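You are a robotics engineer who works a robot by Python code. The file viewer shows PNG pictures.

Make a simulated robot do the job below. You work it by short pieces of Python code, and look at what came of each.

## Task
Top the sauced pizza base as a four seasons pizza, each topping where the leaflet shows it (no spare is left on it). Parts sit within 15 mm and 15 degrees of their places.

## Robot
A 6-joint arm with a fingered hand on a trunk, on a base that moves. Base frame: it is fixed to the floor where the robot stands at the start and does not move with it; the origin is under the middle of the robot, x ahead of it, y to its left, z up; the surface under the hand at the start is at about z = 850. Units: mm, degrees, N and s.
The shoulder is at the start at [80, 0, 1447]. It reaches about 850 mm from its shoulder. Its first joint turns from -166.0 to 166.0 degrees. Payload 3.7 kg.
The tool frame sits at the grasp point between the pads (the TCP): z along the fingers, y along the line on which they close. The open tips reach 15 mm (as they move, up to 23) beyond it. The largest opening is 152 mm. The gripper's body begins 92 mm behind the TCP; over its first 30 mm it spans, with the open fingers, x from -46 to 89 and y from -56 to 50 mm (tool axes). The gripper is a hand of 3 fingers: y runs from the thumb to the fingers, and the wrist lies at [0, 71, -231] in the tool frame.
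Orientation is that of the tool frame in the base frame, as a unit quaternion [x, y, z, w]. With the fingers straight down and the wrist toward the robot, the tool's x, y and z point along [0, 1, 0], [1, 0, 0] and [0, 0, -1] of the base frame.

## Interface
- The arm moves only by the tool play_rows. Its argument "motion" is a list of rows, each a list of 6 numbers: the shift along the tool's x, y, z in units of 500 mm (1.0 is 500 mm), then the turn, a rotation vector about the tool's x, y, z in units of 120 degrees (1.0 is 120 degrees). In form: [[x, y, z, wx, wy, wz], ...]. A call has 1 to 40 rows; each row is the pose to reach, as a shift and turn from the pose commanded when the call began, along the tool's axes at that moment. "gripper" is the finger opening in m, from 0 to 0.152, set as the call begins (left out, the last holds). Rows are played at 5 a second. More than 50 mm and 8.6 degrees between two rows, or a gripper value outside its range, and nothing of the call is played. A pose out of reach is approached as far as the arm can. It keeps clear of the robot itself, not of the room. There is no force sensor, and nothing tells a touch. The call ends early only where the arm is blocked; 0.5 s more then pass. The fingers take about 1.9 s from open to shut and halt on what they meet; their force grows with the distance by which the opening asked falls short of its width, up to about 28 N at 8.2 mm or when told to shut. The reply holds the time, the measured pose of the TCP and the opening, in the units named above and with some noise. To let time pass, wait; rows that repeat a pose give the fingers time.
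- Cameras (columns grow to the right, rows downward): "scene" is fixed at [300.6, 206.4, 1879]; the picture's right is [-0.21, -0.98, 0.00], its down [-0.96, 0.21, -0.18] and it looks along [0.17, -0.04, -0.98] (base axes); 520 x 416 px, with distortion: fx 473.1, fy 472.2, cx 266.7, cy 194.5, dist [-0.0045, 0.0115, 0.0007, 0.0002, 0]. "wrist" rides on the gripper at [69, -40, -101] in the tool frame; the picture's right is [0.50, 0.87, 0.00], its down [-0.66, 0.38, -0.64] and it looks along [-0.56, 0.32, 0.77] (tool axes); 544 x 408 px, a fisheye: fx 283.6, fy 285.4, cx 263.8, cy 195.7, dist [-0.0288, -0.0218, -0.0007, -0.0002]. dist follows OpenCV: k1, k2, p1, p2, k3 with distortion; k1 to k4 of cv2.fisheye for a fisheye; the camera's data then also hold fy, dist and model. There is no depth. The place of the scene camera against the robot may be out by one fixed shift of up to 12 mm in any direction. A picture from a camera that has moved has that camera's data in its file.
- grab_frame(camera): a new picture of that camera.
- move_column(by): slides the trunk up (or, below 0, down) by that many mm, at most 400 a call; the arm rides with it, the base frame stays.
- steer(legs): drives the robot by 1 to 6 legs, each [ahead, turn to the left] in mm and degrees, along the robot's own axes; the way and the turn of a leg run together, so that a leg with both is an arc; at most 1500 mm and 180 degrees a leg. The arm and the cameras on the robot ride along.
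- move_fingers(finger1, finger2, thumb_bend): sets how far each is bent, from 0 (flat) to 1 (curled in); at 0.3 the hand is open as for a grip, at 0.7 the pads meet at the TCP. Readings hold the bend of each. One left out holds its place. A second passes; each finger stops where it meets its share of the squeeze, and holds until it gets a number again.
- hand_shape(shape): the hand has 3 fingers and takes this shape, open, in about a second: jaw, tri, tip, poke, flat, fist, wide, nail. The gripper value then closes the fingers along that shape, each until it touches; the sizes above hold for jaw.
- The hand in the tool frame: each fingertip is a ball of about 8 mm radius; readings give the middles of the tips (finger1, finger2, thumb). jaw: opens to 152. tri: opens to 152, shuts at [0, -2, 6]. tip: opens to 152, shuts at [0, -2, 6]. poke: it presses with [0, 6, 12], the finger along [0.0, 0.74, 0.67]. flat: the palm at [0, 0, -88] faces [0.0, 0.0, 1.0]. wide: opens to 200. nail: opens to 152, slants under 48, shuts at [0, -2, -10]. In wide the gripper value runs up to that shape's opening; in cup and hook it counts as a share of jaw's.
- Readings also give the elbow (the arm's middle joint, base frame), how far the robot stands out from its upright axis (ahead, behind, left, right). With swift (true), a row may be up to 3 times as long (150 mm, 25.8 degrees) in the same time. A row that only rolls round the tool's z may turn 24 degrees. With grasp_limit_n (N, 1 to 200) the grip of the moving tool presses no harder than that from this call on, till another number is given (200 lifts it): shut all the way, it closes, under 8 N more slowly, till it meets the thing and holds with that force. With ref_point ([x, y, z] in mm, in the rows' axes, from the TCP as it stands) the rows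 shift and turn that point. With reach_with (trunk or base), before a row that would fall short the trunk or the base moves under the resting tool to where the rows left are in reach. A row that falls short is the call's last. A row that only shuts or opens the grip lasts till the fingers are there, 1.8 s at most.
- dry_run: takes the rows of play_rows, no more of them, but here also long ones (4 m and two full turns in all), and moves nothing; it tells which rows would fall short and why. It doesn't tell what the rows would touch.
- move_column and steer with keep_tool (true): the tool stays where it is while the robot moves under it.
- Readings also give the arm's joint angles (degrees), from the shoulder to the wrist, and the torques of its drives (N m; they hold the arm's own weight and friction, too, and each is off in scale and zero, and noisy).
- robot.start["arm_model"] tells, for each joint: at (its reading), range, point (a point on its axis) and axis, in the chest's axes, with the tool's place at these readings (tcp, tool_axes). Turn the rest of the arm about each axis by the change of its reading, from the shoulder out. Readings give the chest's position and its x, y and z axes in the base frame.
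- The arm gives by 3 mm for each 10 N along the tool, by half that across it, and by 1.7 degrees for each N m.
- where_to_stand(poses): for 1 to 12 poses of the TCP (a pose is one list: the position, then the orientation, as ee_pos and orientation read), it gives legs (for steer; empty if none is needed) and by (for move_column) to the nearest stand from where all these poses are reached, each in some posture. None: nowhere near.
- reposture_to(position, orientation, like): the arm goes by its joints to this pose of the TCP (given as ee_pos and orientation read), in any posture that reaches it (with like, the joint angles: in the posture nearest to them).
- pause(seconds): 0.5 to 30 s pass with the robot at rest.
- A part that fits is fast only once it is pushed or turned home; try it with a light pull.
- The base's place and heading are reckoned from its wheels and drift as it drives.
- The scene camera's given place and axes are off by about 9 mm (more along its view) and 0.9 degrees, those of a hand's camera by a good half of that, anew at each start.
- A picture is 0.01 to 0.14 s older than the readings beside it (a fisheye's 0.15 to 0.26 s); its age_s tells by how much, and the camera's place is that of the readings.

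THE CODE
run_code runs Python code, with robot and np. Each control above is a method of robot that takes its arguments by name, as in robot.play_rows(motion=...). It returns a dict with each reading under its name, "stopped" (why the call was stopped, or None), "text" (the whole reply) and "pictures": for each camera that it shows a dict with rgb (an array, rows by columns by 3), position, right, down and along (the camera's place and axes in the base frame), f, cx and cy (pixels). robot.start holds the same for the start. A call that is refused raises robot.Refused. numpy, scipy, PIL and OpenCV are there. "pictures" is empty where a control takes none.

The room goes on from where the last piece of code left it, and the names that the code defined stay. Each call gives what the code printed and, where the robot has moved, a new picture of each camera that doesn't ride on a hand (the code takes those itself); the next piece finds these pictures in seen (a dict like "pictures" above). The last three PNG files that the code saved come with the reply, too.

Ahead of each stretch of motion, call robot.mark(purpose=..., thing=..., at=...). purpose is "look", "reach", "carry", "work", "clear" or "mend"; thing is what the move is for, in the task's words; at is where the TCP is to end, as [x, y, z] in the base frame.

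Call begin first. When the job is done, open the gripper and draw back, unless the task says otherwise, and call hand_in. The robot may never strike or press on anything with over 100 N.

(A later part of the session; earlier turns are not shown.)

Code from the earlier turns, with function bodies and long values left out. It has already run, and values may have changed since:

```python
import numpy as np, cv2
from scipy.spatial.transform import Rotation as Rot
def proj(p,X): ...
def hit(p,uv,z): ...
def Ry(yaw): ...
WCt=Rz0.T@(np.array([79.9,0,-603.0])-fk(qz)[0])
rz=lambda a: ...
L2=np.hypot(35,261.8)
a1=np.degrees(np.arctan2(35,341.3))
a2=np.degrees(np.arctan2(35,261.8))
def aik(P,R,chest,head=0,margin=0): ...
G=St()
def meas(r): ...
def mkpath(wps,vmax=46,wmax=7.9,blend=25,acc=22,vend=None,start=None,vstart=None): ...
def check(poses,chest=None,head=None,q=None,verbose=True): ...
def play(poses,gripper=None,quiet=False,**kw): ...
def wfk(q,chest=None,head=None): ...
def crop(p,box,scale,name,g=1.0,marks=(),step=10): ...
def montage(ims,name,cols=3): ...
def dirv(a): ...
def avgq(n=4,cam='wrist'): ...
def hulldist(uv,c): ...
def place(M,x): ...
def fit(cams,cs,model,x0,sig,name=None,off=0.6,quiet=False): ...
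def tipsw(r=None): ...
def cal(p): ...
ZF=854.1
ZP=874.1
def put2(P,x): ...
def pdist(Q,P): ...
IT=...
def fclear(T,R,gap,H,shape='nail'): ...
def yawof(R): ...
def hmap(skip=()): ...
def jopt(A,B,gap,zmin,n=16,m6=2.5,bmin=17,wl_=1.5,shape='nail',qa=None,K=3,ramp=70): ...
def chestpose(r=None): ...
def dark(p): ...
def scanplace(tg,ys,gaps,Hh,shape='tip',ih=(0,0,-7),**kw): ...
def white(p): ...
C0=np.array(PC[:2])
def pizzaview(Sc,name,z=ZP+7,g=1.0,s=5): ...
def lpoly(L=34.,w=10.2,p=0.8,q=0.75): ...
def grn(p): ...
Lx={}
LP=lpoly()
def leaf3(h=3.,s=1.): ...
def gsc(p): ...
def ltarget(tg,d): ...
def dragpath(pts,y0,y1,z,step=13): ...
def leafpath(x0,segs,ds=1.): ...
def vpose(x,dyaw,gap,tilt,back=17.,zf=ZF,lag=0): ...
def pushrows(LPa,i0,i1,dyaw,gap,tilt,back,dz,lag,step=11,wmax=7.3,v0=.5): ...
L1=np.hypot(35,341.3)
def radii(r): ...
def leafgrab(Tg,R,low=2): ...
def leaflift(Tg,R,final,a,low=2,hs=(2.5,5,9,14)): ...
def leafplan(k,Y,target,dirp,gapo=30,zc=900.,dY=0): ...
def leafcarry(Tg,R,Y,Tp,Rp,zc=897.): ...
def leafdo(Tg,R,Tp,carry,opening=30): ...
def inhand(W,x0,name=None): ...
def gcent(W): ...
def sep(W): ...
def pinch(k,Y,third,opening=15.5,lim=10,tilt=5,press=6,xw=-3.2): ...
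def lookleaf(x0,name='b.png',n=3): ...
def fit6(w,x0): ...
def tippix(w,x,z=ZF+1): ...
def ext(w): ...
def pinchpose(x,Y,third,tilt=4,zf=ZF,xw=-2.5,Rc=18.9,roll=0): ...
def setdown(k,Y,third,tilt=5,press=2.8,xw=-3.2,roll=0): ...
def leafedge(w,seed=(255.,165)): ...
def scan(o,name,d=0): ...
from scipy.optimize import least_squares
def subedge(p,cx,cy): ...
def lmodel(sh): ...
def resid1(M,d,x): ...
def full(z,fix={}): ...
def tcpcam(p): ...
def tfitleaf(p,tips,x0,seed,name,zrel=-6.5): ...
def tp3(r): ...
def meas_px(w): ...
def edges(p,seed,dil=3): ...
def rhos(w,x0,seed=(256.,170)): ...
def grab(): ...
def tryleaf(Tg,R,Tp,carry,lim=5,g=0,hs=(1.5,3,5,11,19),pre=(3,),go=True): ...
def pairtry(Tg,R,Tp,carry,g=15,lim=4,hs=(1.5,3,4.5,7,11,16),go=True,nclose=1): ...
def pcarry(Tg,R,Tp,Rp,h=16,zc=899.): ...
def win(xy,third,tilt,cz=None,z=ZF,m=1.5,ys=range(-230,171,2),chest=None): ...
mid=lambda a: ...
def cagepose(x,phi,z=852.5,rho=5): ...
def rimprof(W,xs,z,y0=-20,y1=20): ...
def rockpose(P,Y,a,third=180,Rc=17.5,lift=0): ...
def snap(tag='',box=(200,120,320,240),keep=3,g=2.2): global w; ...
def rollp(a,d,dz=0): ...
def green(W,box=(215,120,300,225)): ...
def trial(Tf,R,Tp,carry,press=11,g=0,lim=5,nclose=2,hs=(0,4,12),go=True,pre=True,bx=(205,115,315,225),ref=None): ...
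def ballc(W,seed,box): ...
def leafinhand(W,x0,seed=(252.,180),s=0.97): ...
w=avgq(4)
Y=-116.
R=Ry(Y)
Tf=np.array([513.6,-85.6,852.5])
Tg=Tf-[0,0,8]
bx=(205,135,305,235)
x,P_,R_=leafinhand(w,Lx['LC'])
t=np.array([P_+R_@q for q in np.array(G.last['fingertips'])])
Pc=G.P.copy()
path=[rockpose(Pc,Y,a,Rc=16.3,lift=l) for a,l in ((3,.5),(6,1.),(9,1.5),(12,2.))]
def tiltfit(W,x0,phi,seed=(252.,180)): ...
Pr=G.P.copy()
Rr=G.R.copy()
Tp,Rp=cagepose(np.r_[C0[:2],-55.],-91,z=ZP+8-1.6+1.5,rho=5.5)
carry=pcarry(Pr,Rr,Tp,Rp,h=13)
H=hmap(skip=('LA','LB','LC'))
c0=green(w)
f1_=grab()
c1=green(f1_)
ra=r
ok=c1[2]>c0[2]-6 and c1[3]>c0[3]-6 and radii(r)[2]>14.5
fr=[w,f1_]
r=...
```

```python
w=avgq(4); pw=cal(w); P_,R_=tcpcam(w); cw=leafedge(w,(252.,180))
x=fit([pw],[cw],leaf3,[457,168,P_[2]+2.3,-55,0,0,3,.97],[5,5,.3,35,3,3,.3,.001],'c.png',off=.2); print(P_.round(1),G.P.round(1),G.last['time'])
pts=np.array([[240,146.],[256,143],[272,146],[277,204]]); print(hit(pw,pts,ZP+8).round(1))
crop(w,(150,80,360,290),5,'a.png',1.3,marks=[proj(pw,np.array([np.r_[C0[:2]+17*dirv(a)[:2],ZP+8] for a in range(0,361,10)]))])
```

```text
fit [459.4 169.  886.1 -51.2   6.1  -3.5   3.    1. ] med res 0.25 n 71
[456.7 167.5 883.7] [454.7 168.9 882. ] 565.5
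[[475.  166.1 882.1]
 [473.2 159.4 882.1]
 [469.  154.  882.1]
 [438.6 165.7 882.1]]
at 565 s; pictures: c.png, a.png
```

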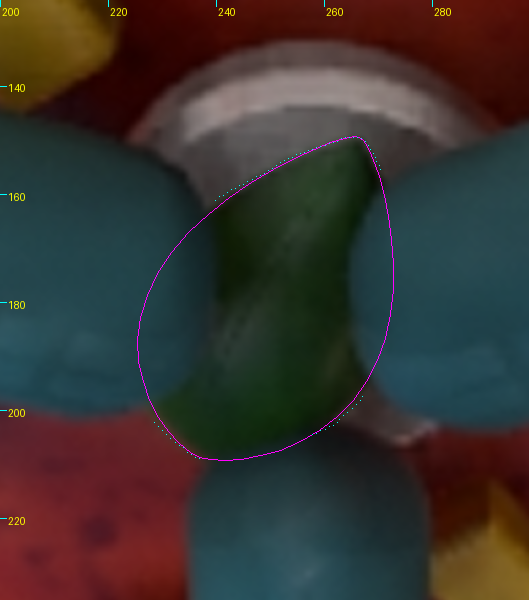

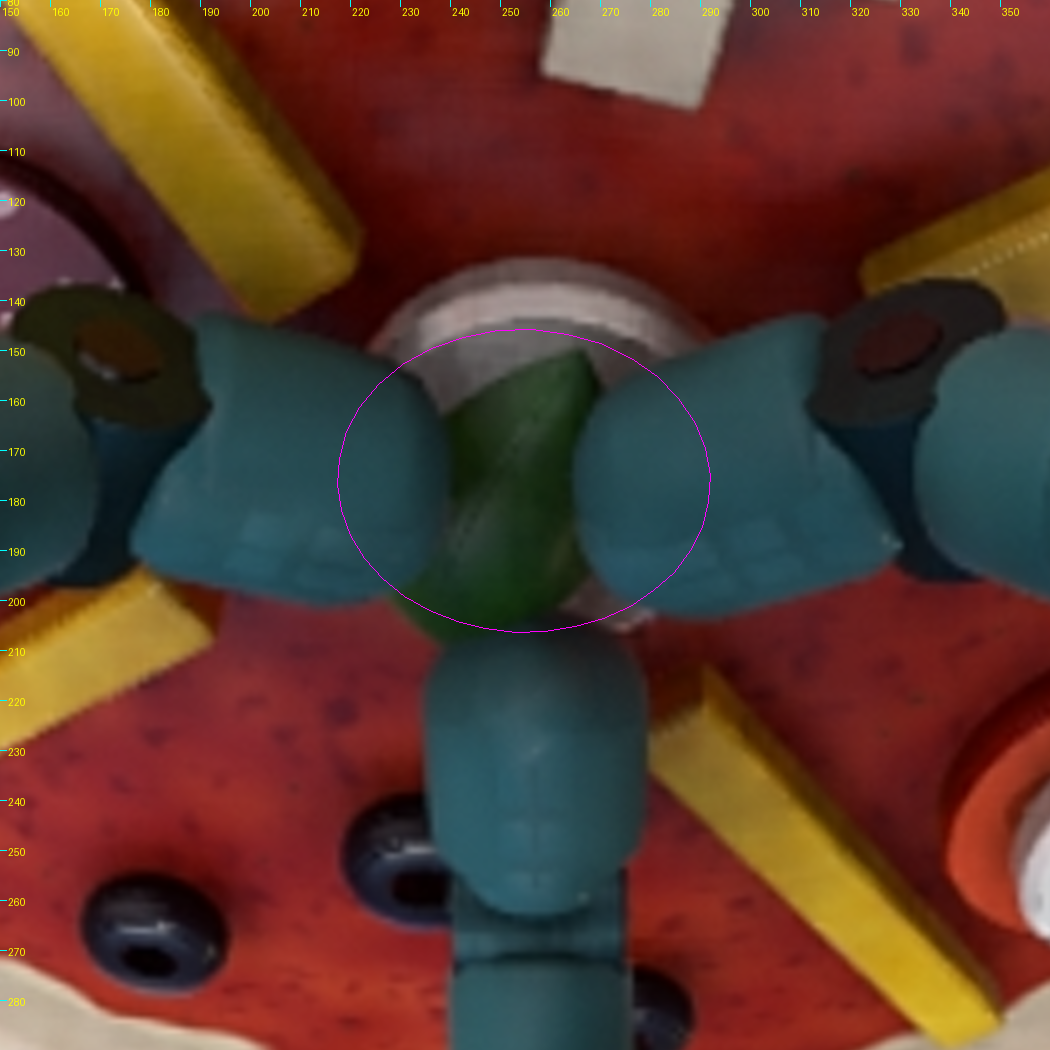

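```python
Yp=yawof(G.R)-3.5; Tp2=G.P+[-2.2,-1.4,-1.6]
robot.mark(purpose='carry',thing='basil leaf',at=[float(v) for v in np.round(Tp2)])
r=play([((G.P+Tp2)/2,Ry(Yp+1.7)),(Tp2,Ry(Yp))],quiet=True)
robot.mark(purpose='clear',thing='basil leaf',at=[float(v) for v in np.round(Tp2+[0,0,22])])
r=play([(Tp2,G.R)]*2+[(Tp2+[0,0,h],G.R) for h in (3,12,22)],gripper=32,grasp_limit_n=200)
w=avgq(6); pw=cal(w); cw=leafedge(w,(254.,150))
x=fit([pw],[cw],leaf3,[457,168,ZP+8.6,-55,0,0,3,.97],[5,5,.5,35,2,2,.3,.001],'c.png',off=.2)
crop(w,(150,60,360,270),5,'a.png',1.3)
```

```text
t 568.6 pos [455.7 166.9 904.6] err [ 3.2 -0.6  2.2] [-0.04  0.16  0.17] gap 31.1 stopped None
fit [456.2 170.3 883.4 -53.1   5.   -2.1   3.    1. ] med res 1.22 n 185
at 569 s; pictures: scene, c.png, a.png
```

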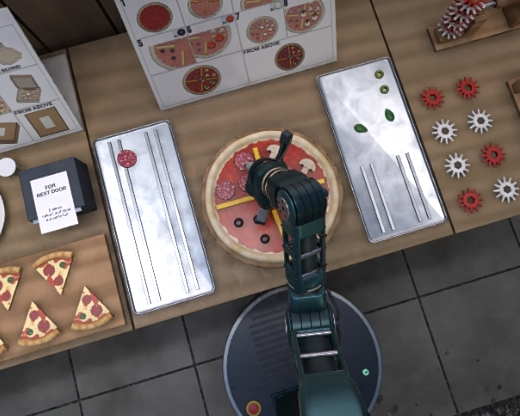

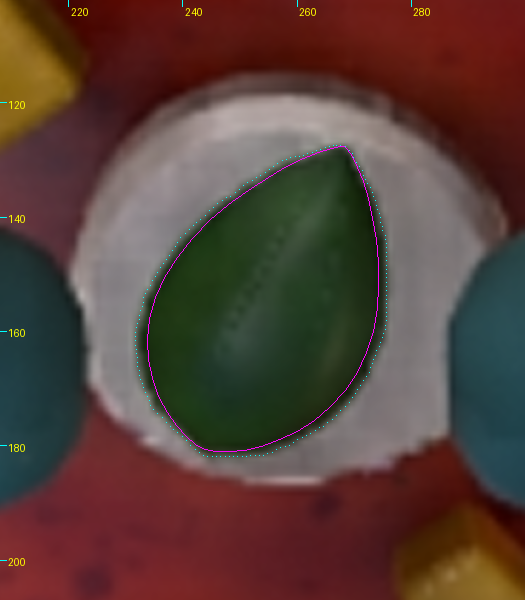

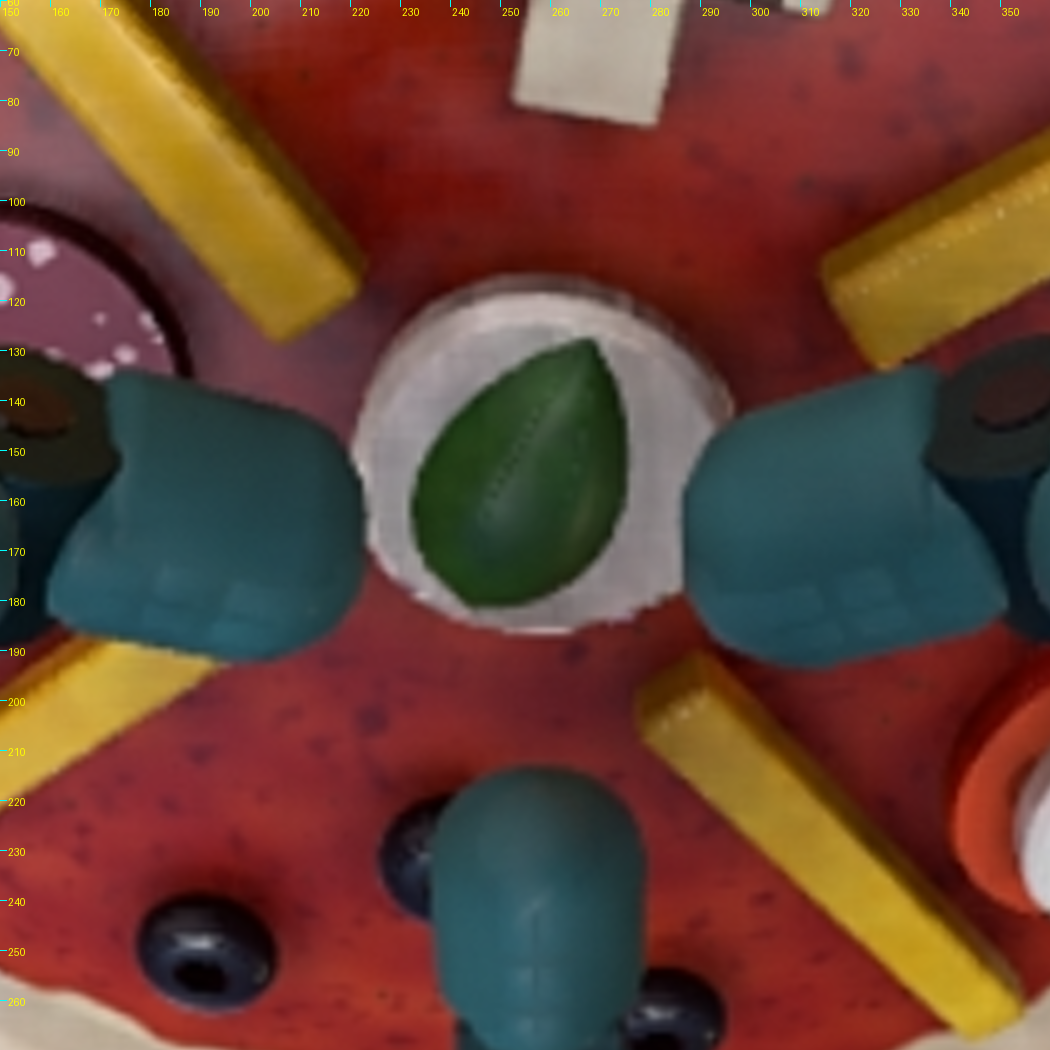

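```python
IT['LC']=(LP,np.array([456.2,170.3,-53.]),ZP+12.5)
def marg(P,R,cz):
    c,h=chestpose(); c=c.copy(); c[2]=cz; o=[q for q in aik(P,R,c,h,-40) if q[5]<0]
    if not o: return '    far     '
    q=o[0]; return 'J6%3.0f J7%3.0f b%3.0f'%(q[5]+115,172-abs(q[6]),q[3]-a1-a2)
czs=(1260,1300,1350,1400,1440,1475)
for nm,x,phi in (('LA',Lx['LA'],-94),('LB',np.array(Lx['LB'],float),90)):
    T,R_=cagepose(x,phi,rho=5.5); Y_=x[2]+phi; print(nm,T.round(1),Y_)
    for p_,r_ in ((T-[0,0,8],R_),rockpose(T-[0,0,8],Y_,12,Rc=16.3,lift=2),(T+[0,0,45],R_)): print('   ',[marg(p_,r_,cz) for cz in czs])
for nm,xy in (('t0',(428.5,85.5)),('t1',(379.5,124))):
    for phi in (-90,90):
        T,R_=cagepose(np.r_[xy,140.],phi,z=ZP+13.5,rho=5.5); print(nm,phi,T.round(1))
        for h in (0,14): print('   ',[marg(T+[0,0,h],R_,cz) for cz in czs])
```

```text
LA [568.3 -58.  852.5] -213.0
    ['J6 42 J7  2 b 62', 'J6 50 J7  3 b 56', 'J6 60 J7  5 b 45', 'J6 73 J7  8 b 30', '    far     ', '    far     ']
    ['J6 50 J7  4 b 74', 'J6 58 J7  5 b 68', 'J6 68 J7  8 b 59', 'J6 79 J7 12 b 46', 'J6 90 J7 20 b 32', '    far     ']
    ['J6 33 J7  1 b 68', 'J6 40 J7  2 b 63', 'J6 49 J7  3 b 56', 'J6 59 J7  5 b 46', 'J6 69 J7  7 b 35', 'J6 81 J7 11 b 18']
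LB [ 582.8 -131.   852.5] 103.36408999258946
    ['J6 43 J7 48 b 29', 'J6 53 J7 55 b 15', '    far     ', '    far     ', '    far     ', '    far     ']
    ['J6 43 J7 52 b 41', 'J6 50 J7 59 b 32', '    far     ', '    far     ', '    far     ', '    far     ']
    ['J6 34 J7 43 b 38', 'J6 41 J7 47 b 32', 'J6 52 J7 55 b 16', '    far     ', '    far     ', '    far     ']
t0 -90 [430.9  85.8 887.6]
    ['J6-26 J7 77 b 87', 'J6-22 J7 86 b 83', 'J6-15 J7 95 b 76', 'J6 -8 J7103 b 68', 'J6 -1 J7109 b 59', 'J6  6 J7114 b 50']
    ['J6-28 J7 73 b 88', 'J6-24 J7 83 b 84', 'J6-17 J7 93 b 78', 'J6-10 J7101 b 70', 'J6 -3 J7107 b 62', 'J6  3 J7112 b 54']
t0 90 [428.6  83.1 887.6]
    ['J6 -0 J7 38 b103', 'J6  6 J7 44 b 99', 'J6 14 J7 51 b 93', 'J6 22 J7 57 b 84', 'J6 28 J7 63 b 77', 'J6 34 J7 67 b 69']
    ['J6 -2 J7 36 b105', 'J6  4 J7 42 b101', 'J6 11 J7 49 b 95', 'J6 19 J7 56 b 87', 'J6 26 J7 61 b 80', 'J6 32 J7 65 b 72']
t1 -90 [381.9 124.3 887.6]
    ['J6-33 J7 72 b 99', 'J6-29 J7 84 b 95', 'J6-22 J7 96 b 89', 'J6-14 J7105 b 81', 'J6 -8 J7111 b 73', 'J6 -1 J7116 b 65']
    ['J6-34 J7 67 b101', 'J6-30 J7 80 b 97', 'J6-24 J7 93 b 91', 'J6-17 J7103 b 83', 'J6-10 J7109 b 76', 'J6 -4 J7114 b 68']
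t1 90 [379.6 121.6 887.6]
    ['J6 -3 J7 33 b116', 'J6  4 J7 39 b112', 'J6 13 J7 47 b105', 'J6 22 J7 53 b 97', 'J6 29 J7 59 b 89', 'J6 35 J7 63 b 82']
    ['J6 -5 J7 30 b118', 'J6  2 J7 37 b114', 'J6 10 J7 45 b107', 'J6 19 J7 52 b 99', 'J6 26 J7 57 b 92', 'J6 32 J7 61 b 85']
at 569 s; pictures: none, as the robot has not moved
```

```python
c,h=chestpose(); c=c.copy(); c[2]=1400
xA=Lx['LA']; TA,RA=cagepose(xA,-90,rho=5.5); YA=xA[2]-90+360; Y0=yawof(G.R); print(Y0,YA,TA)
def swing(P0,Y0,P1,Y1,cz,n,zmin,m6=3,bmin=22,ramp=60):
    c,h=chestpose(); c=c.copy(); c[2]=cz; ts=np.arange(1,n+1)/n
    v=np.minimum(1,np.minimum((np.arange(n)+1)/2.2,(n-np.arange(n))/2.2)); s=np.cumsum(v)/v.sum(); K=3
    Bs=np.stack([np.sin(np.pi*s*k) for k in range(1,K+1)],1); Ys=Y0+s*(Y1-Y0)
    need=np.minimum(zmin,np.minimum(P0[2]+4*ramp*s,P1[2]+4*ramp*(1-s)))
    def mk(x): return P0+s[:,None]*(P1-P0)+Bs@x.reshape(K,3)
    def mm(p,y):
        W=rz(h).T@(p-c)+rz(h).T@Ry(y)@WCt-np.array([79.9,0,0]); d=np.linalg.norm(W); over=max(0,d-np.sqrt(L1*L1+L2*L2+2*L1*L2*np.cos(np.radians(bmin))))
        if over>0: p=p-(rz(h)@W)/d*over
        q=[q for q in aik(p,Ry(y),c,h,-200) if q[5]<0][0]; return over,q[5]+115
    def f(x):
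        Pp=mk(x); m=np.array([mm(p,y) for p,y in zip(Pp,Ys)]); A=np.r_[[P0],Pp]
        return np.r_[np.diff(A,axis=0).ravel(),2*np.diff(A,2,axis=0).ravel(),30*m[:,0],40*np.maximum(0,m6-m[:,1]),10*np.maximum(0,need-Pp[:,2])]
    o=least_squares(f,np.zeros(3*K)); Pp=mk(o.x); Pp[-1]=P1
    print(np.c_[Pp,Ys,[mm(p,y) for p,y in zip(Pp,Ys)]].round(0)); return [(p,Ry(y)) for p,y in zip(Pp,Ys)]
path=swing(G.P.copy(),Y0,TA+[0,0,14],YA,1400,16,899)
print(check(path,chest=c,q=aik(G.P,G.R,c,h,0)[0] if aik(G.P,G.R,c,h,0)[0][5]<0 else aik(G.P,G.R,c,h,0)[1]))
```

```text
-149.5 151.0 [567.87045754 -58.60123477 852.5       ]
[[ 470.  163.  903. -140.    0.   33.]
 [ 501.  152.  904. -122.    0.   25.]
 [ 524.  140.  903. -101.    0.   17.]
 [ 533.  126.  899.  -81.    0.    9.]
 [ 527.  109.  894.  -60.    0.    2.]
 [ 515.   91.  889.  -40.    0.   -2.]
 [ 503.   72.  886.  -20.    1.   -6.]
 [ 499.   52.  887.    1.    0.   -6.]
 [ 506.   32.  891.   21.    0.   -1.]
 [ 524.   13.  897.   42.    0.    8.]
 [ 546.   -4.  902.   62.    1.   20.]
 [ 566.  -20.  903.   82.    0.   32.]
 [ 578.  -33.  898.  103.    0.   45.]
 [ 579.  -44.  888.  123.    0.   56.]
 [ 572.  -54.  874.  142.    0.   65.]
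 [ 568.  -59.  866.  151.    0.   67.]]
row 5 no ik [515.  91. 889.]
row 6 no ik [503.  72. 886.]
row 7 no ik [499.  52. 887.]
row 8 no ik [506.  32. 891.]
row 9 jump [  18.   44.    0.   43.   31. -113.   53.] [  17.   48.    0.   35.  -32. -107.  -56.]
n 16 q end [  28.   36.    0.   52.   -5.  -48. -172.] min [  13.   12.    0.   35.  -40. -113. -172.] max [ 28.  48.   0.  99.  41. -48. 136.]
False
at 569 s; pictures: none, as the robot has not moved
```

```python
TA,RA=cagepose(xA,-93,rho=5.5); YA=xA[2]-93+360
robot.mark(purpose='reach',thing='basil leaf',at=[float(v) for v in np.round(TA)])
r=robot.move_column(by=110.,keep_tool=True); G.last=r; print(r['time'],r['chest position'],(meas(r)[0]-G.P).round(1),r['stopped'])
ps=jopt((G.P,G.R),(TA+[0,0,14],RA),31,903,n=22,m6=3,bmin=22,ramp=150)
print(check(ps)); H=hmap(skip=('LA','LB'))
prev=(G.P,G.R)
for p,r_ in ps:
    print(p.round(0),'yaw %.0f tilt %.0f'%(yawof(r_),np.degrees(np.arccos(-r_[2,2]))),'step %.0f %.1f'%(np.linalg.norm(p-prev[0]),np.degrees(Rot.from_matrix(r_@prev[1].T).magnitude())),'clear %.0f'%fclear(p,r_,31,H)[0].min()); prev=(p,r_)
```

```text
570.8 [-24.4, 159.3, 1406.7] [1.1 1.1 0.1] None
Traceback (most recent call last):
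  File "code121", line 12, in f
    Q,ps=mk(x); P_=np.array([p for p,_ in ps]); RQ=Rot.from_matrix([r for _,r in ps]); da=np.degrees((RQ[1:]*RQ[:-1].inv()).magnitude())
         ~~^^^
  File "code121", line 10, in mk
    Q=q1+(q2-q1)*ts[:,None]; Q[:,idx]+=Bs@x.reshape(K,5); return Q,[wfk(q,c,h) for q in Q]
                                                                    ~~~^^^^^^^
  File "code9", line 4, in wfk
    p,r=fk(q); return rz(h)@p+c, rz(h)@r
        ~~^^^
  File "code4", line 11, in fk
    Ri=rodr(AX[i],np.radians(q[i]-q0[i])); t=R@(PT[i]-Ri@PT[i])+t; R=R@Ri
                                  ~~^^^
TypeError: 'float' object is not subscriptable
at 571 s; pictures: scene
```

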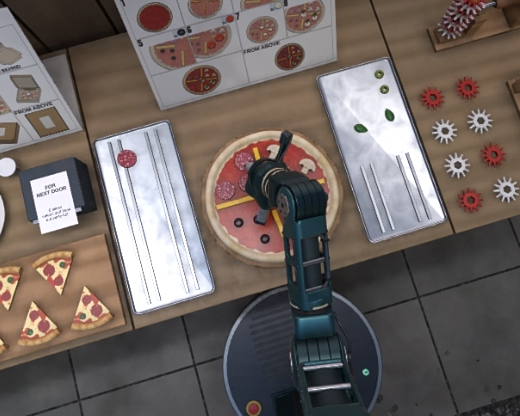

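```python
am=robot.start['arm_model']
q0=np.array(am['at'],float); c,h=chestpose(); print(wfk(np.array(G.last['joint angles']),c,h)[0].round(1),G.last['ee_pos'])
def show(ps,gap=31,skip=('LA','LB')):
    H=hmap(skip=skip); prev=(G.P,G.R)
    for p,r_ in ps:
        print(p.round(0),'yaw %.0f tilt %.0f'%(yawof(r_),np.degrees(np.arccos(min(1,-r_[2,2])))),'step %.0f %.1f'%(np.linalg.norm(p-prev[0]),np.degrees(Rot.from_matrix(r_@prev[1].T).magnitude())),'clear %.0f'%fclear(p,r_,gap,H)[0].min()); prev=(p,r_)
ps=jopt((G.P,G.R),(TA+[0,0,14],RA),31,903,n=22,m6=3,bmin=22,ramp=150)
print(check(ps)); show(ps)
```

```text
[454.1 169.2 904.2] [453.6, 168.6, 902.5]
n 22 q end [  28.   37.    0.   48.   -9.  -46. -167.] min [  13.   12.    0.   35.  -32. -112. -167.] max [ 28.  49.   0.  98.  36. -46. 131.]
True
[464. 154. 902.] yaw -136 tilt 3 step 18 13.4 clear 20
[479. 141. 903.] yaw -123 tilt 4 step 20 13.6 clear 26
[497. 128. 906.] yaw -109 tilt 6 step 22 13.7 clear 27
[515. 117. 907.] yaw -96 tilt 8 step 22 13.5 clear 26
[532. 106. 908.] yaw -83 tilt 10 step 20 13.2 clear 27
[545.  95. 908.] yaw -70 tilt 11 step 17 13.0 clear 28
[555.  86. 908.] yaw -57 tilt 12 step 13 13.1 clear 23
[560.  76. 907.] yaw -44 tilt 13 step 11 13.3 clear 29
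[562.  66. 907.] yaw -30 tilt 13 step 10 13.7 clear 22
[564.  56. 907.] yaw -16 tilt 14 step 11 14.0 clear 18
[566.  45. 908.] yaw -1 tilt 14 step 11 14.3 clear 22
[569.  33. 908.] yaw 13 tilt 14 step 12 14.4 clear 42
[572.  22. 909.] yaw 28 tilt 14 step 11 14.4 clear 44
[574.  12. 909.] yaw 42 tilt 13 step 10 14.4 clear 45
[574.   3. 908.] yaw 56 tilt 12 step 9 14.3 clear 50
[571.  -5. 907.] yaw 71 tilt 11 step 9 14.3 clear 51
[567. -13. 904.] yaw 85 tilt 9 step 9 14.2 clear 45
[563. -20. 899.] yaw 99 tilt 8 step 10 14.0 clear 44
[560. -28. 892.] yaw 112 tilt 7 step 11 13.7 clear 37
[560. -36. 883.] yaw 125 tilt 5 step 12 13.1 clear 29
[562. -46. 875.] yaw 137 tilt 3 step 13 12.2 clear 21
[568. -58. 866.] yaw 148 tilt 0 step 16 11.2 clear 14
at 571 s; pictures: none, as the robot has not moved
```

```python
robot.mark(purpose='reach',thing='basil leaf',at=[float(v) for v in np.round(TA)])
r=play(ps,swift=True); print(r['joint angles'])
ims=[]; snap('over',keep=1,box=(190,100,330,240)); x,P_,R_=leafinhand(w,Lx['LA'],seed=(255.,160)); print(x.round(1),P_.round(1),G.P.round(1))
```

```text
t 575.7 pos [570.1 -57.4 867.3] err [1.9 0.8 0.8] [ 0.16 -0.04 -0.1 ] gap 31.1 stopped None
[27.6, 36.7, 0.0, 49.0, -8.8, -46.4, -166.2]
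over t 575.7 tcp [570.4 -55.4 867.9] cmdz 866.5 rad [23.9 24.7 24.3] tz [ -9.4 -10.5 -10.1] J2 16.01
[ 569.   -59.4 -120.3] [570.4 -55.4 867.9] [568.2 -58.2 866.5]
at 576 s; pictures: scene, a.png
```

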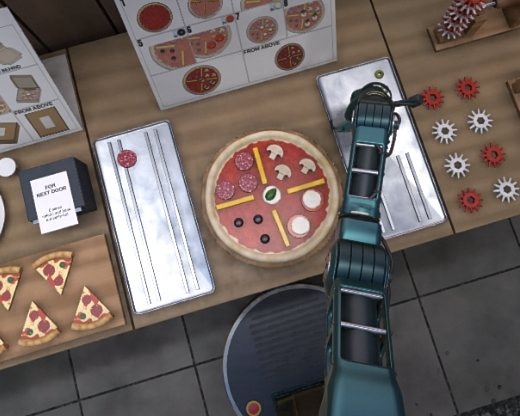

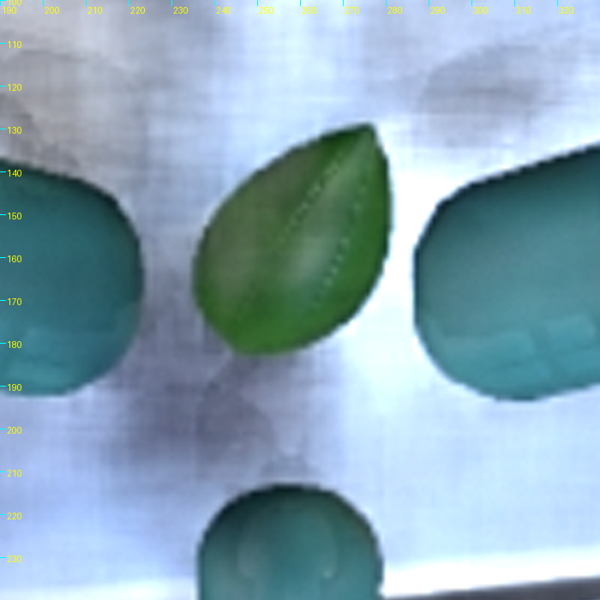

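```python
def scoop(Tf,Y,Tp,press=8,g=12,lim=5,rock=12,bx=(205,135,305,235)):
    R=Ry(Y); Tg=Tf-[0,0,press]; fr=[]; rs=[]
    down=[(np.r_[Tf[:2]+.3*(G.P-Tf)[:2],Tf[2]+8],R),(Tf+[0,0,2],R),(Tf-[0,0,3.5],R),(Tg,R)]
    rk=[rockpose(Tg,Y,rock*k/4,Rc=16.3,lift=.5*k) for k in (1,2,3,4)]; Pr,Rr=rk[-1]; up=[(Pr+[0,0,h],Rr) for h in (1.5,3,4.5,6.5,9.5,13)]
    assert check(down+rk+up)
    robot.mark(purpose='reach',thing='basil leaf',at=[float(v) for v in np.round(Tf)])
    rs.append(play(down,quiet=True))
    rs.append(play([(Tg,R)]*7,gripper=g,grasp_limit_n=lim,quiet=True)); fr.append(grab())
    robot.mark(purpose='work',thing='basil leaf',at=[float(v) for v in np.round(Pr)])
    rs.append(play(rk,quiet=True)); fr.append(grab()); c0,c1=green(fr[0]),green(fr[1])
    half=radii(rs[-1])[2]>15 and c1[2]>c0[2]-5; ok=False
    if half:
        robot.mark(purpose='carry',thing='basil leaf',at=[float(v) for v in np.round(Tp)])
        rs.append(play(up,quiet=True)); fr.append(grab()); c2=green(fr[2]); ok=c2[2]>c1[2]-6 and c2[3]>c1[3]-6 and radii(rs[-1])[2]>14.5
    for r in rs: print(r['time'],r['ee_pos'],radii(r).round(1),np.array(r['fingertips'])[:,2],r['finger_gap'],r['joint torques'][1],r['stopped'])
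    print([green(f).round(1) for f in fr],half,ok); montage([crop(f,bx,6,None,2.2) for f in fr],'a.png',len(fr)); return half,ok,fr
Lx['LA']=x.copy(); Y=148.
Tp,Rp=cagepose(np.r_[428.5,85.5,140.],-92,z=ZP+13.5,rho=5.5)
half,ok,fr=scoop(np.array([565.6,-60.0,852.5]),Y,Tp)
```

```text
n 14 q end [  27.   26.    0.   62.  -13.  -37. -163.] min [  27.   26.    0.   41.  -14.  -44. -167.] max [  28.   38.    0.   62.   -9.  -34. -162.]
577.0 [570.6, -59.1, 851.0] [23.4 24.2 22.9] [-10.9 -11.1 -11.3] 32.1 12.33 None
578.5 [570.2, -61.4, 851.1] [11.8 13.8 19.2] [-13.3 -11.5 -11.1] 18.6 12.46 None
579.8 [570.0, -59.1, 851.8] [11.8 12.9 19.2] [-13.3 -12.2 -11.1] 17.5 12.15 None
581.5 [568.4, -60.5, 863.8] [ 8.1 11.9 16.2] [-11.9 -10.1  -8.7] 9.9 14.79 None
[array([ 247.3,  182.6,  156. ,  207. , 1443. ]), array([ 246.7,  180.3,  153.2,  206. , 1560. ]), array([248.6, 177.2, 154. , 203. , 955. ])] True True
at 581 s; pictures: scene, a.png
```

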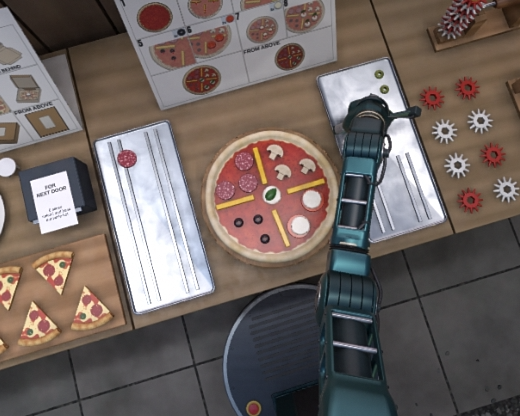

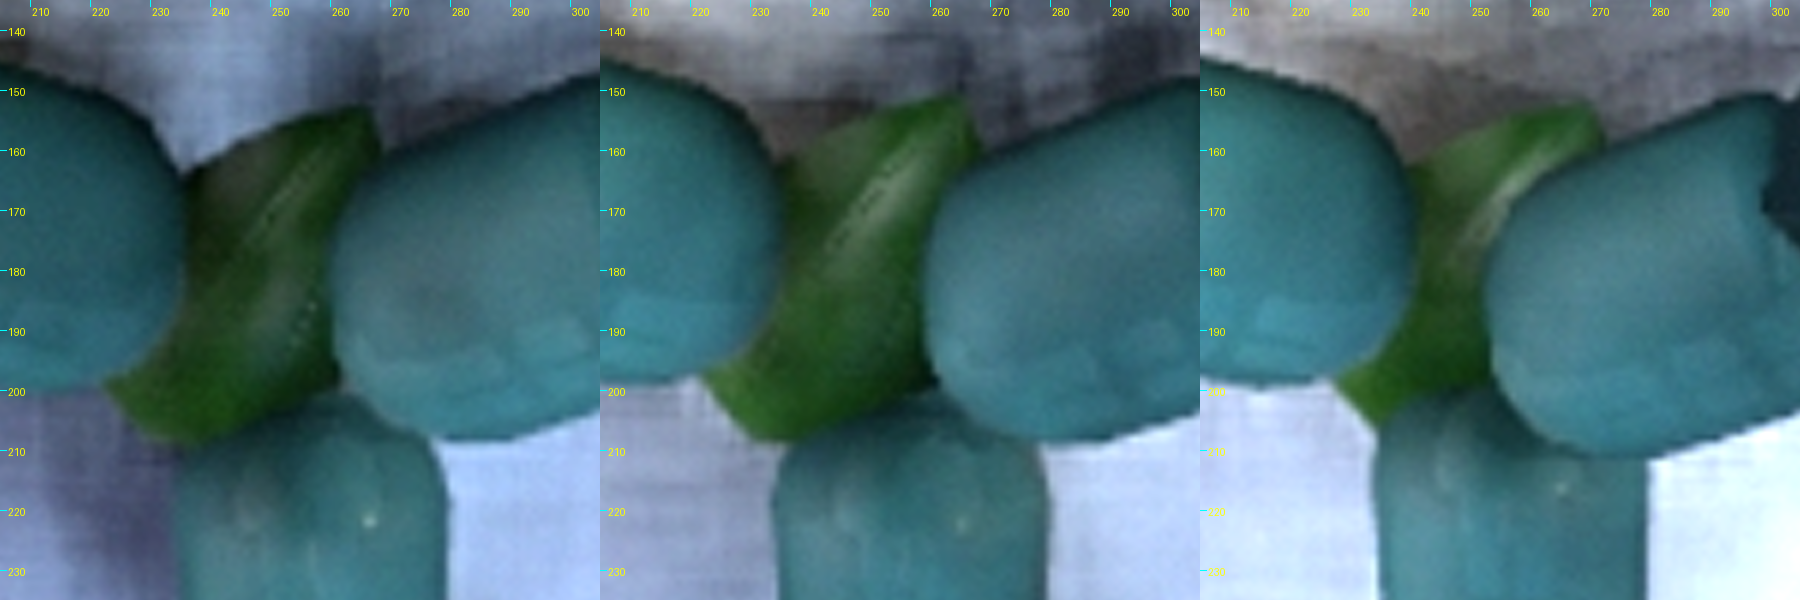

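```python
w=avgq(6); print(G.last['time'],w.get('time')); pw=cal(w); P_,R_=tcpcam(w); cw=leafedge(w,(246.,175)); print(len(cw),P_.round(1),tipsw().round(1))
for a in (0,12,25,40,55):
    x=fit([pw],[cw],leaf3,[570,-60,P_[2]+2,-120,0,a,3,.97],[6,6,4,35,8,.01,.3,.001],None,off=.2,quiet=True)
    d=hulldist(proj(pw,place(leaf3(*x[6:]),x)),cw)-.2; print(a,x.round(1),np.sqrt(np.mean(d**2)).round(2))
crop(w,(190,110,320,240),8,'a.png',2.2); S=avgq(4,'scene'); crop(S,(330,90,400,160),12,'b.png',1.2)
```

```text
581.5 None
49 [567.6 -59.8 864.7] [[559.3 -63.1 874.6]
 [567.1 -47.6 872.5]
 [579.9 -68.6 875.6]]
0 [ 570.3  -61.4  866.9 -124.5    1.4   -0.     3.     1. ] 0.18
12 [ 570.8  -62.   867.2 -126.6    1.    12.     3.     1. ] 0.32
25 [ 571.9  -63.1  868.6 -132.1    6.5   25.     3.     1. ] 0.52
40 [ 572.1  -65.6  872.9 -136.5   16.9   40.     3.     1. ] 0.97
55 [ 571.4  -65.4  871.2 -127.9   13.    55.     3.     1. ] 2.16
at 581 s; pictures: a.png, b.png
```

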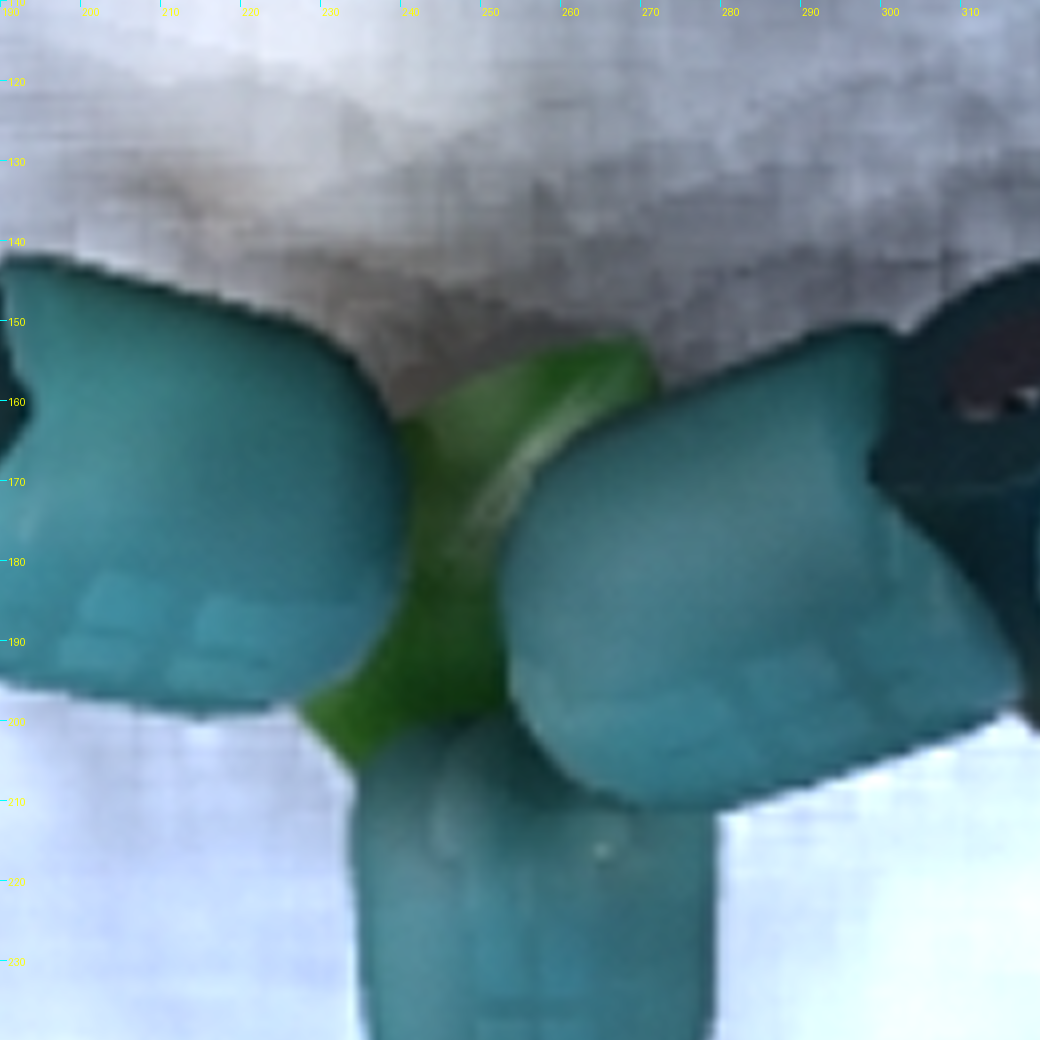

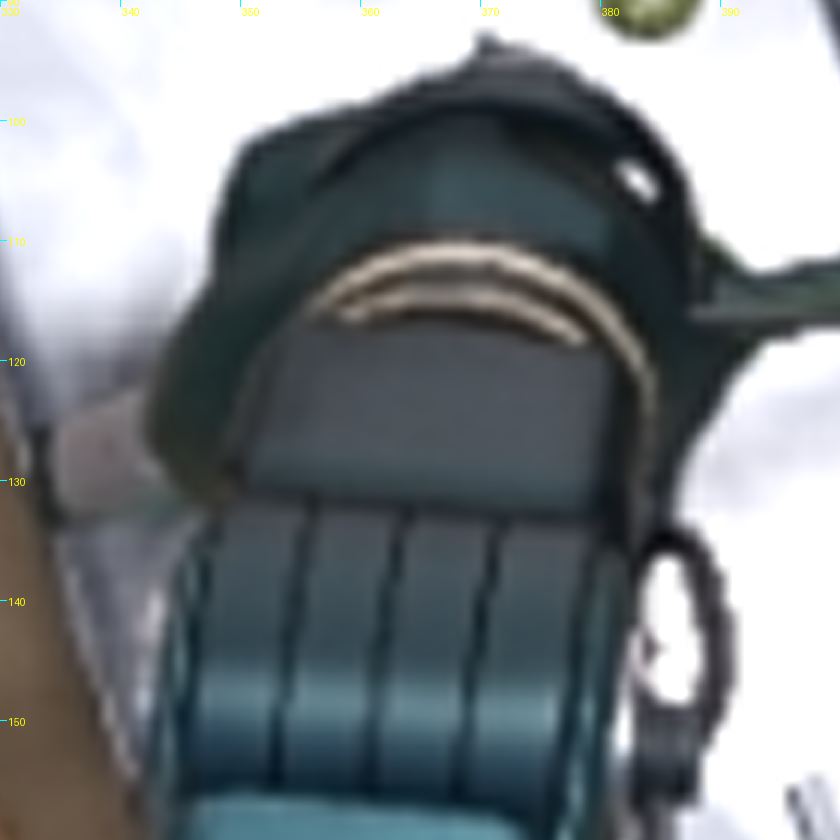

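```python
print([marg(G.P,G.R,cz) for cz in (1440,1455,1470,1478)])
for Yp in (52,58):
  for a in (0,6,12):
    T_,R_=cagepose(np.r_[428.5,85.5,Yp+90.],-90,z=ZP+14.5,rho=5.5); p_,r_=rockpose(T_,Yp,a,Rc=0); print(Yp,a,[marg(p_+[0,0,h],r_,cz) for cz in (1460,1476) for h in (0,10)])
print(G.last['trunk travel left (down, up)'],G.last['chest position'])
```

```text
['J6 86 J7 13 b 38', 'J6 91 J7 17 b 32', 'J6 96 J7 22 b 24', 'J6 99 J7 28 b 18']
52 0 ['J6  4 J7110 b 55', 'J6  2 J7109 b 58', 'J6  7 J7112 b 51', 'J6  5 J7111 b 53']
52 6 ['J6  2 J7113 b 48', 'J6  0 J7111 b 51', 'J6  6 J7116 b 43', 'J6  4 J7114 b 46']
52 12 ['J6  2 J7116 b 38', 'J6 -0 J7114 b 42', 'J6  6 J7120 b 32', 'J6  3 J7117 b 36']
58 0 ['J6  6 J7105 b 57', 'J6  4 J7103 b 59', 'J6  9 J7107 b 53', 'J6  7 J7106 b 55']
58 6 ['J6  5 J7108 b 51', 'J6  3 J7106 b 53', 'J6  8 J7110 b 46', 'J6  6 J7109 b 49']
58 12 ['J6  4 J7111 b 43', 'J6  2 J7109 b 46', 'J6  7 J7114 b 37', 'J6  5 J7112 b 41']
[-768.0, 72.0] [-23.2, 157.9, 1405.2]
at 581 s; pictures: none, as the robot has not moved
```

```python
lp=np.array([570.3,-61.4,866.9]); off=G.R.T@(lp-np.array([568.0,-60.1,864.3]))
Yp=53.; Rp=rockpose(np.zeros(3),Yp,7,Rc=0)[1]; Tp=np.r_[428.5,85.5,ZP+14+6.]-Rp@off-[1.8,-0.5,1.3]; print(Tp)
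c,h=chestpose(); c=c.copy(); c[2]=1470; P0=G.P.copy(); R0_=G.R.copy(); rv=Rot.from_matrix(Rp@R0_.T).as_rotvec(); mid=lambda a:Rot.from_rotvec(a*rv).as_matrix()@R0_
d=Tp-P0; carry=mkpath([(np.r_[P0[:2]+.2*d[:2],900.],mid(.2)),(np.r_[P0[:2]+.9*d[:2],902.],mid(.93)),(Tp,Rp)],blend=14,vstart=16,acc=16,vend=12)
qs=[q for q in aik(P0,R0_,c,h,0) if q[5]<0][0]; assert check(carry,chest=c,q=qs); show(carry,10)
c0=green(w); robot.mark(purpose='carry',thing='basil leaf',at=[float(v) for v in np.round(Tp)])
r=robot.move_column(by=65.,keep_tool=True); G.last=r; fa=grab(); c1=green(fa); fr=[fa]
print(r['time'],r['chest position'],(meas(r)[0]-G.P).round(1),r['stopped'],radii(r).round(1),np.array(r['fingertips'])[:,2],c0.round(1),c1.round(1))
ok=abs(c1[2]-c0[2])<4 and abs(c1[3]-c0[3])<5 and radii(r)[2]>14
if ok: r=play(carry); fr.append(grab()); print(radii(r).round(1),np.array(r['fingertips'])[:,2],green(fr[-1]).round(1))
montage([crop(f,(195,120,315,240),5,None,1.8) for f in fr],'a.png',len(fr))
```

```text
[428.3258411   88.3508988  890.43993315]
n 15 q end [   5.   25.    0.   59.  -39. -111.  -58.] min [   5.   22.    0.   43.  -49. -111. -146.] max [ 26.  30.   0.  64. -28. -24. -58.]
[562. -56. 867.] yaw 145 tilt 12 step 8 2.6 clear 13
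[554. -48. 877.] yaw 140 tilt 12 step 16 5.3 clear 23
[543. -36. 893.] yaw 132 tilt 11 step 22 7.6 clear 38
[533. -24. 900.] yaw 125 tilt 11 step 17 7.6 clear 43
[522. -13. 900.] yaw 117 tilt 11 step 15 7.6 clear 41
[512.  -2. 901.] yaw 110 tilt 10 step 15 7.6 clear 42
[501.  10. 901.] yaw 102 tilt 10 step 15 7.6 clear 27
[491.  21. 901.] yaw 95 tilt 9 step 15 7.6 clear 18
[480.  32. 901.] yaw 87 tilt 9 step 15 7.6 clear 17
[470.  44. 901.] yaw 79 tilt 8 step 15 7.6 clear 20
[459.  55. 902.] yaw 72 tilt 8 step 15 7.6 clear 17
[449.  66. 902.] yaw 64 tilt 8 step 15 7.5 clear 14
[440.  76. 900.] yaw 59 tilt 7 step 13 5.7 clear 13
[432.  84. 894.] yaw 55 tilt 7 step 13 3.8 clear 7
[428.  88. 890.] yaw 53 tilt 7 step 7 2.0 clear 3
582.9 [-24.9, 158.2, 1470.9] [ 2.4 -0.4  2.2] None [10.8 11.9 16.9] [-12.2 -10.1 -11.3] [248.6 177.2 154.  203.  955. ] [ 248.2  178.3  153.   203.  1149. ]
t 586.2 pos [430.9  88.1 892.5] err [ 2.6 -0.3  2.1] [-0.24  0.4   0.05] gap 11.9 stopped None
[10.  12.4 16.9] [-10.7 -10.  -11.3] [ 241.7  188.4  153.   223.  1646. ]
at 586 s; pictures: scene, a.png
```

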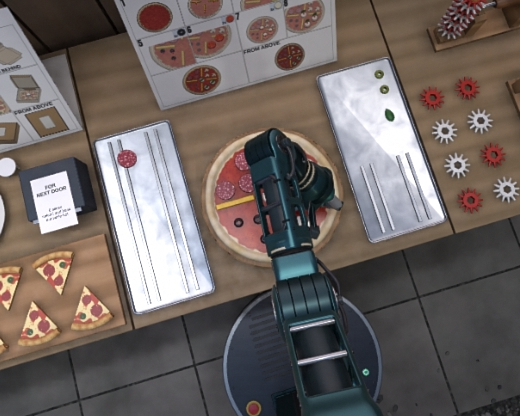

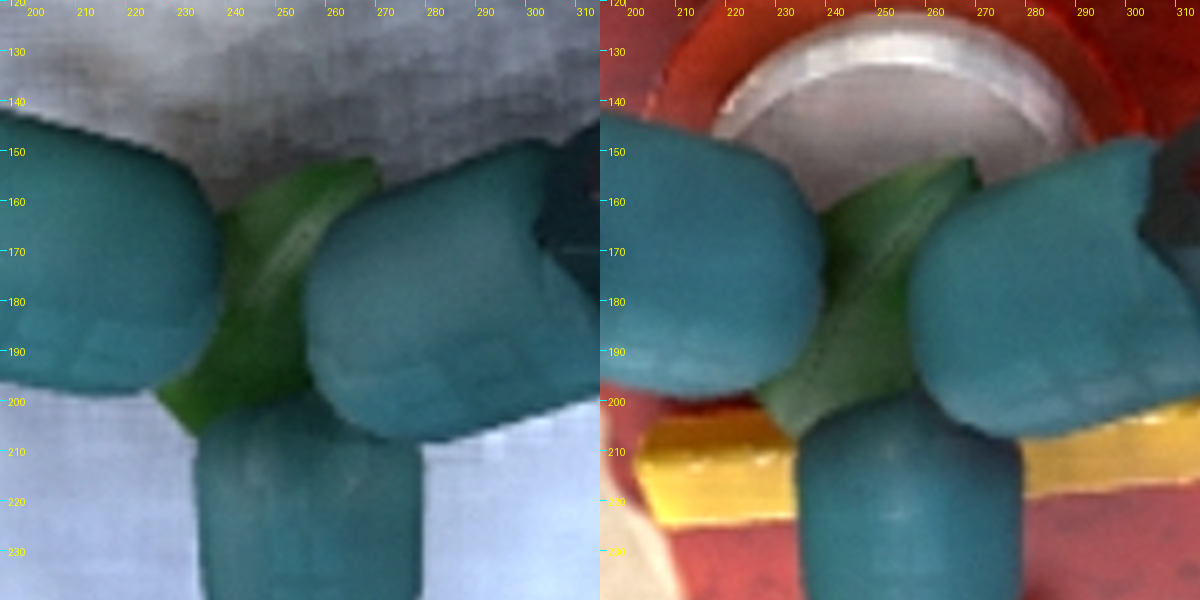

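```python
w=avgq(6); pw=cal(w); P_,R_=tcpcam(w); cw=leafedge(w,(246.,178)); cw=cw[(cw[:,1]<199)|((cw[:,0]>226.5)&(cw[:,0]<234)&(cw[:,1]<207))]
x=fit([pw],[cw],leaf3,[429,86,P_[2]+2.4,140,0,-4,3,.97],[6,6,1,35,5,5,.3,.001],'c.png',off=.2); print(P_.round(1),G.P.round(1),G.last['time'],tipsw().round(1))
pts=np.array([[222,148.],[235,137],[256,132.5],[274,139],[284,149]]); X=hit(pw,pts,ZP+14); print(X.round(1))
o=least_squares(lambda c_:np.linalg.norm(X[:,:2]-c_,axis=1)-17.5,[428,85]); print(o.x.round(1),o.fun.round(1))
crop(w,(150,70,360,280),5,'a.png',1.3,marks=[proj(pw,np.array([np.r_[np.array([428.5,85.5])+17.5*dirv(a)[:2],ZP+14] for a in range(0,361,10)]))])
```

```text
fit [422.1  73.7 900.9 103.1  20.9   5.8   3.    1. ] med res 10.02 n 68
[431.5  88.9 893.3] [428.3  88.4 890.4] 586.2 [[426.7  97.8 902.6]
 [443.9  87.1 901.6]
 [421.9  75.7 905.9]]
[[416.5  74.3 888.1]
 [411.8  81.2 888.1]
 [410.5  90.8 888.1]
 [414.1  98.1 888.1]
 [419.2 102.  888.1]]
[428.   87.3] [-0.2 -0.2  0.4  0.1 -0.4]
at 586 s; pictures: c.png, a.png
```

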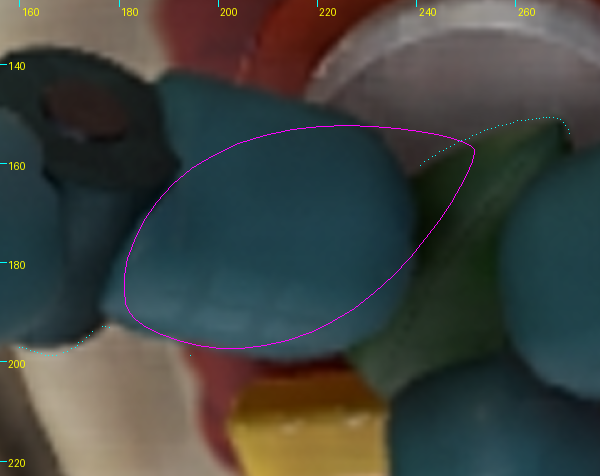

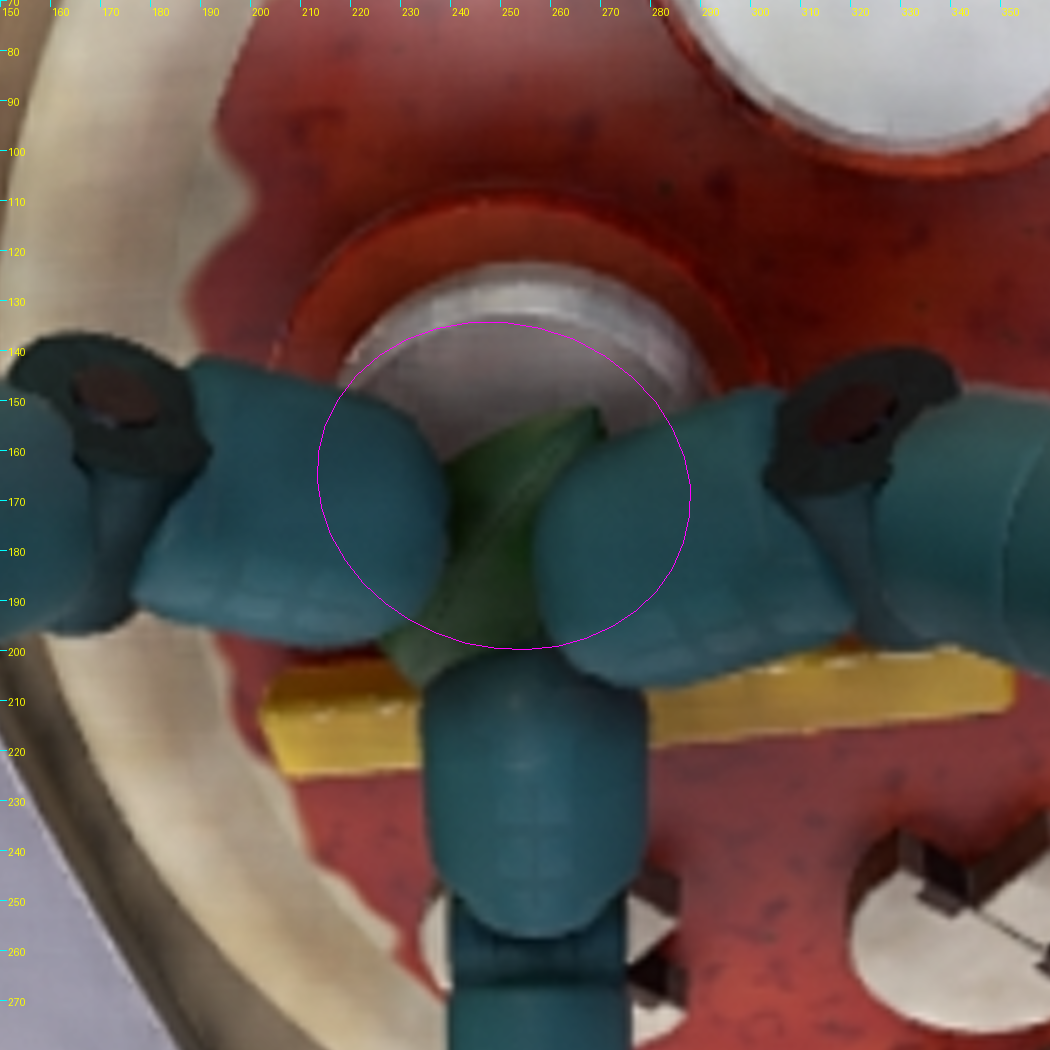

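```python
cw2=np.r_[cw[(cw[:,0]>238)&(cw[:,1]<170)],[[227,200.],[229.5,203],[232,206]]]
x=fit([pw],[cw2],leaf3,[430,86,P_[2]+2.4,140,0,-4,3,.97],[6,6,1,35,4,4,.3,.001],'c.png',off=.2)
```

```text
fit [429.3  86.2 895.9 142.1   3.4  -4.1   3.    1. ] med res 0.14 n 46
at 586 s; pictures: c.png
```

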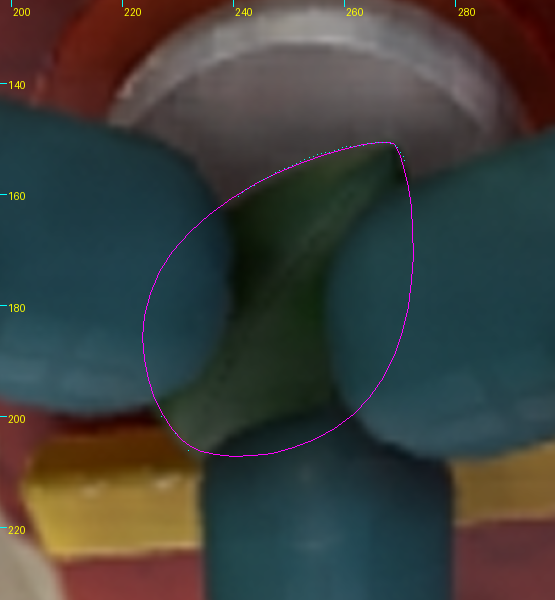

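```python
Tp2=G.P+[-0.6,0.4,-4.2]; Rp=G.R.copy()
robot.mark(purpose='carry',thing='basil leaf',at=[float(v) for v in np.round(Tp2)])
r=play([((G.P+Tp2)/2,Rp),(Tp2,Rp)],quiet=True)
robot.mark(purpose='clear',thing='basil leaf',at=[float(v) for v in np.round(Tp2+[0,0,20])])
path=[(Tp2,Rp)]*3+[(Tp2+[0,0,3],Rp),(Tp2+[1,-1,11],Rp),(Tp2+[4,-3,19],rockpose(np.zeros(3),Yp+3,5,Rc=0)[1])]; assert check(path)
r=play(path,gripper=31,grasp_limit_n=200)
w=avgq(6); crop(w,(150,50,360,260),5,'a.png',1.3)
```

```text
n 6 q end [   6.   23.    0.   66.  -40. -112.  -64.] min [   5.   23.    0.   58.  -40. -112.  -64.] max [   6.   25.    0.   66.  -39. -110.  -58.]
t 589.3 pos [434.3  87.6 907.9] err [2.6 1.8 2.7] [-0.09  0.18  0.14] gap 31.0 stopped None
at 589 s; pictures: scene, a.png
```

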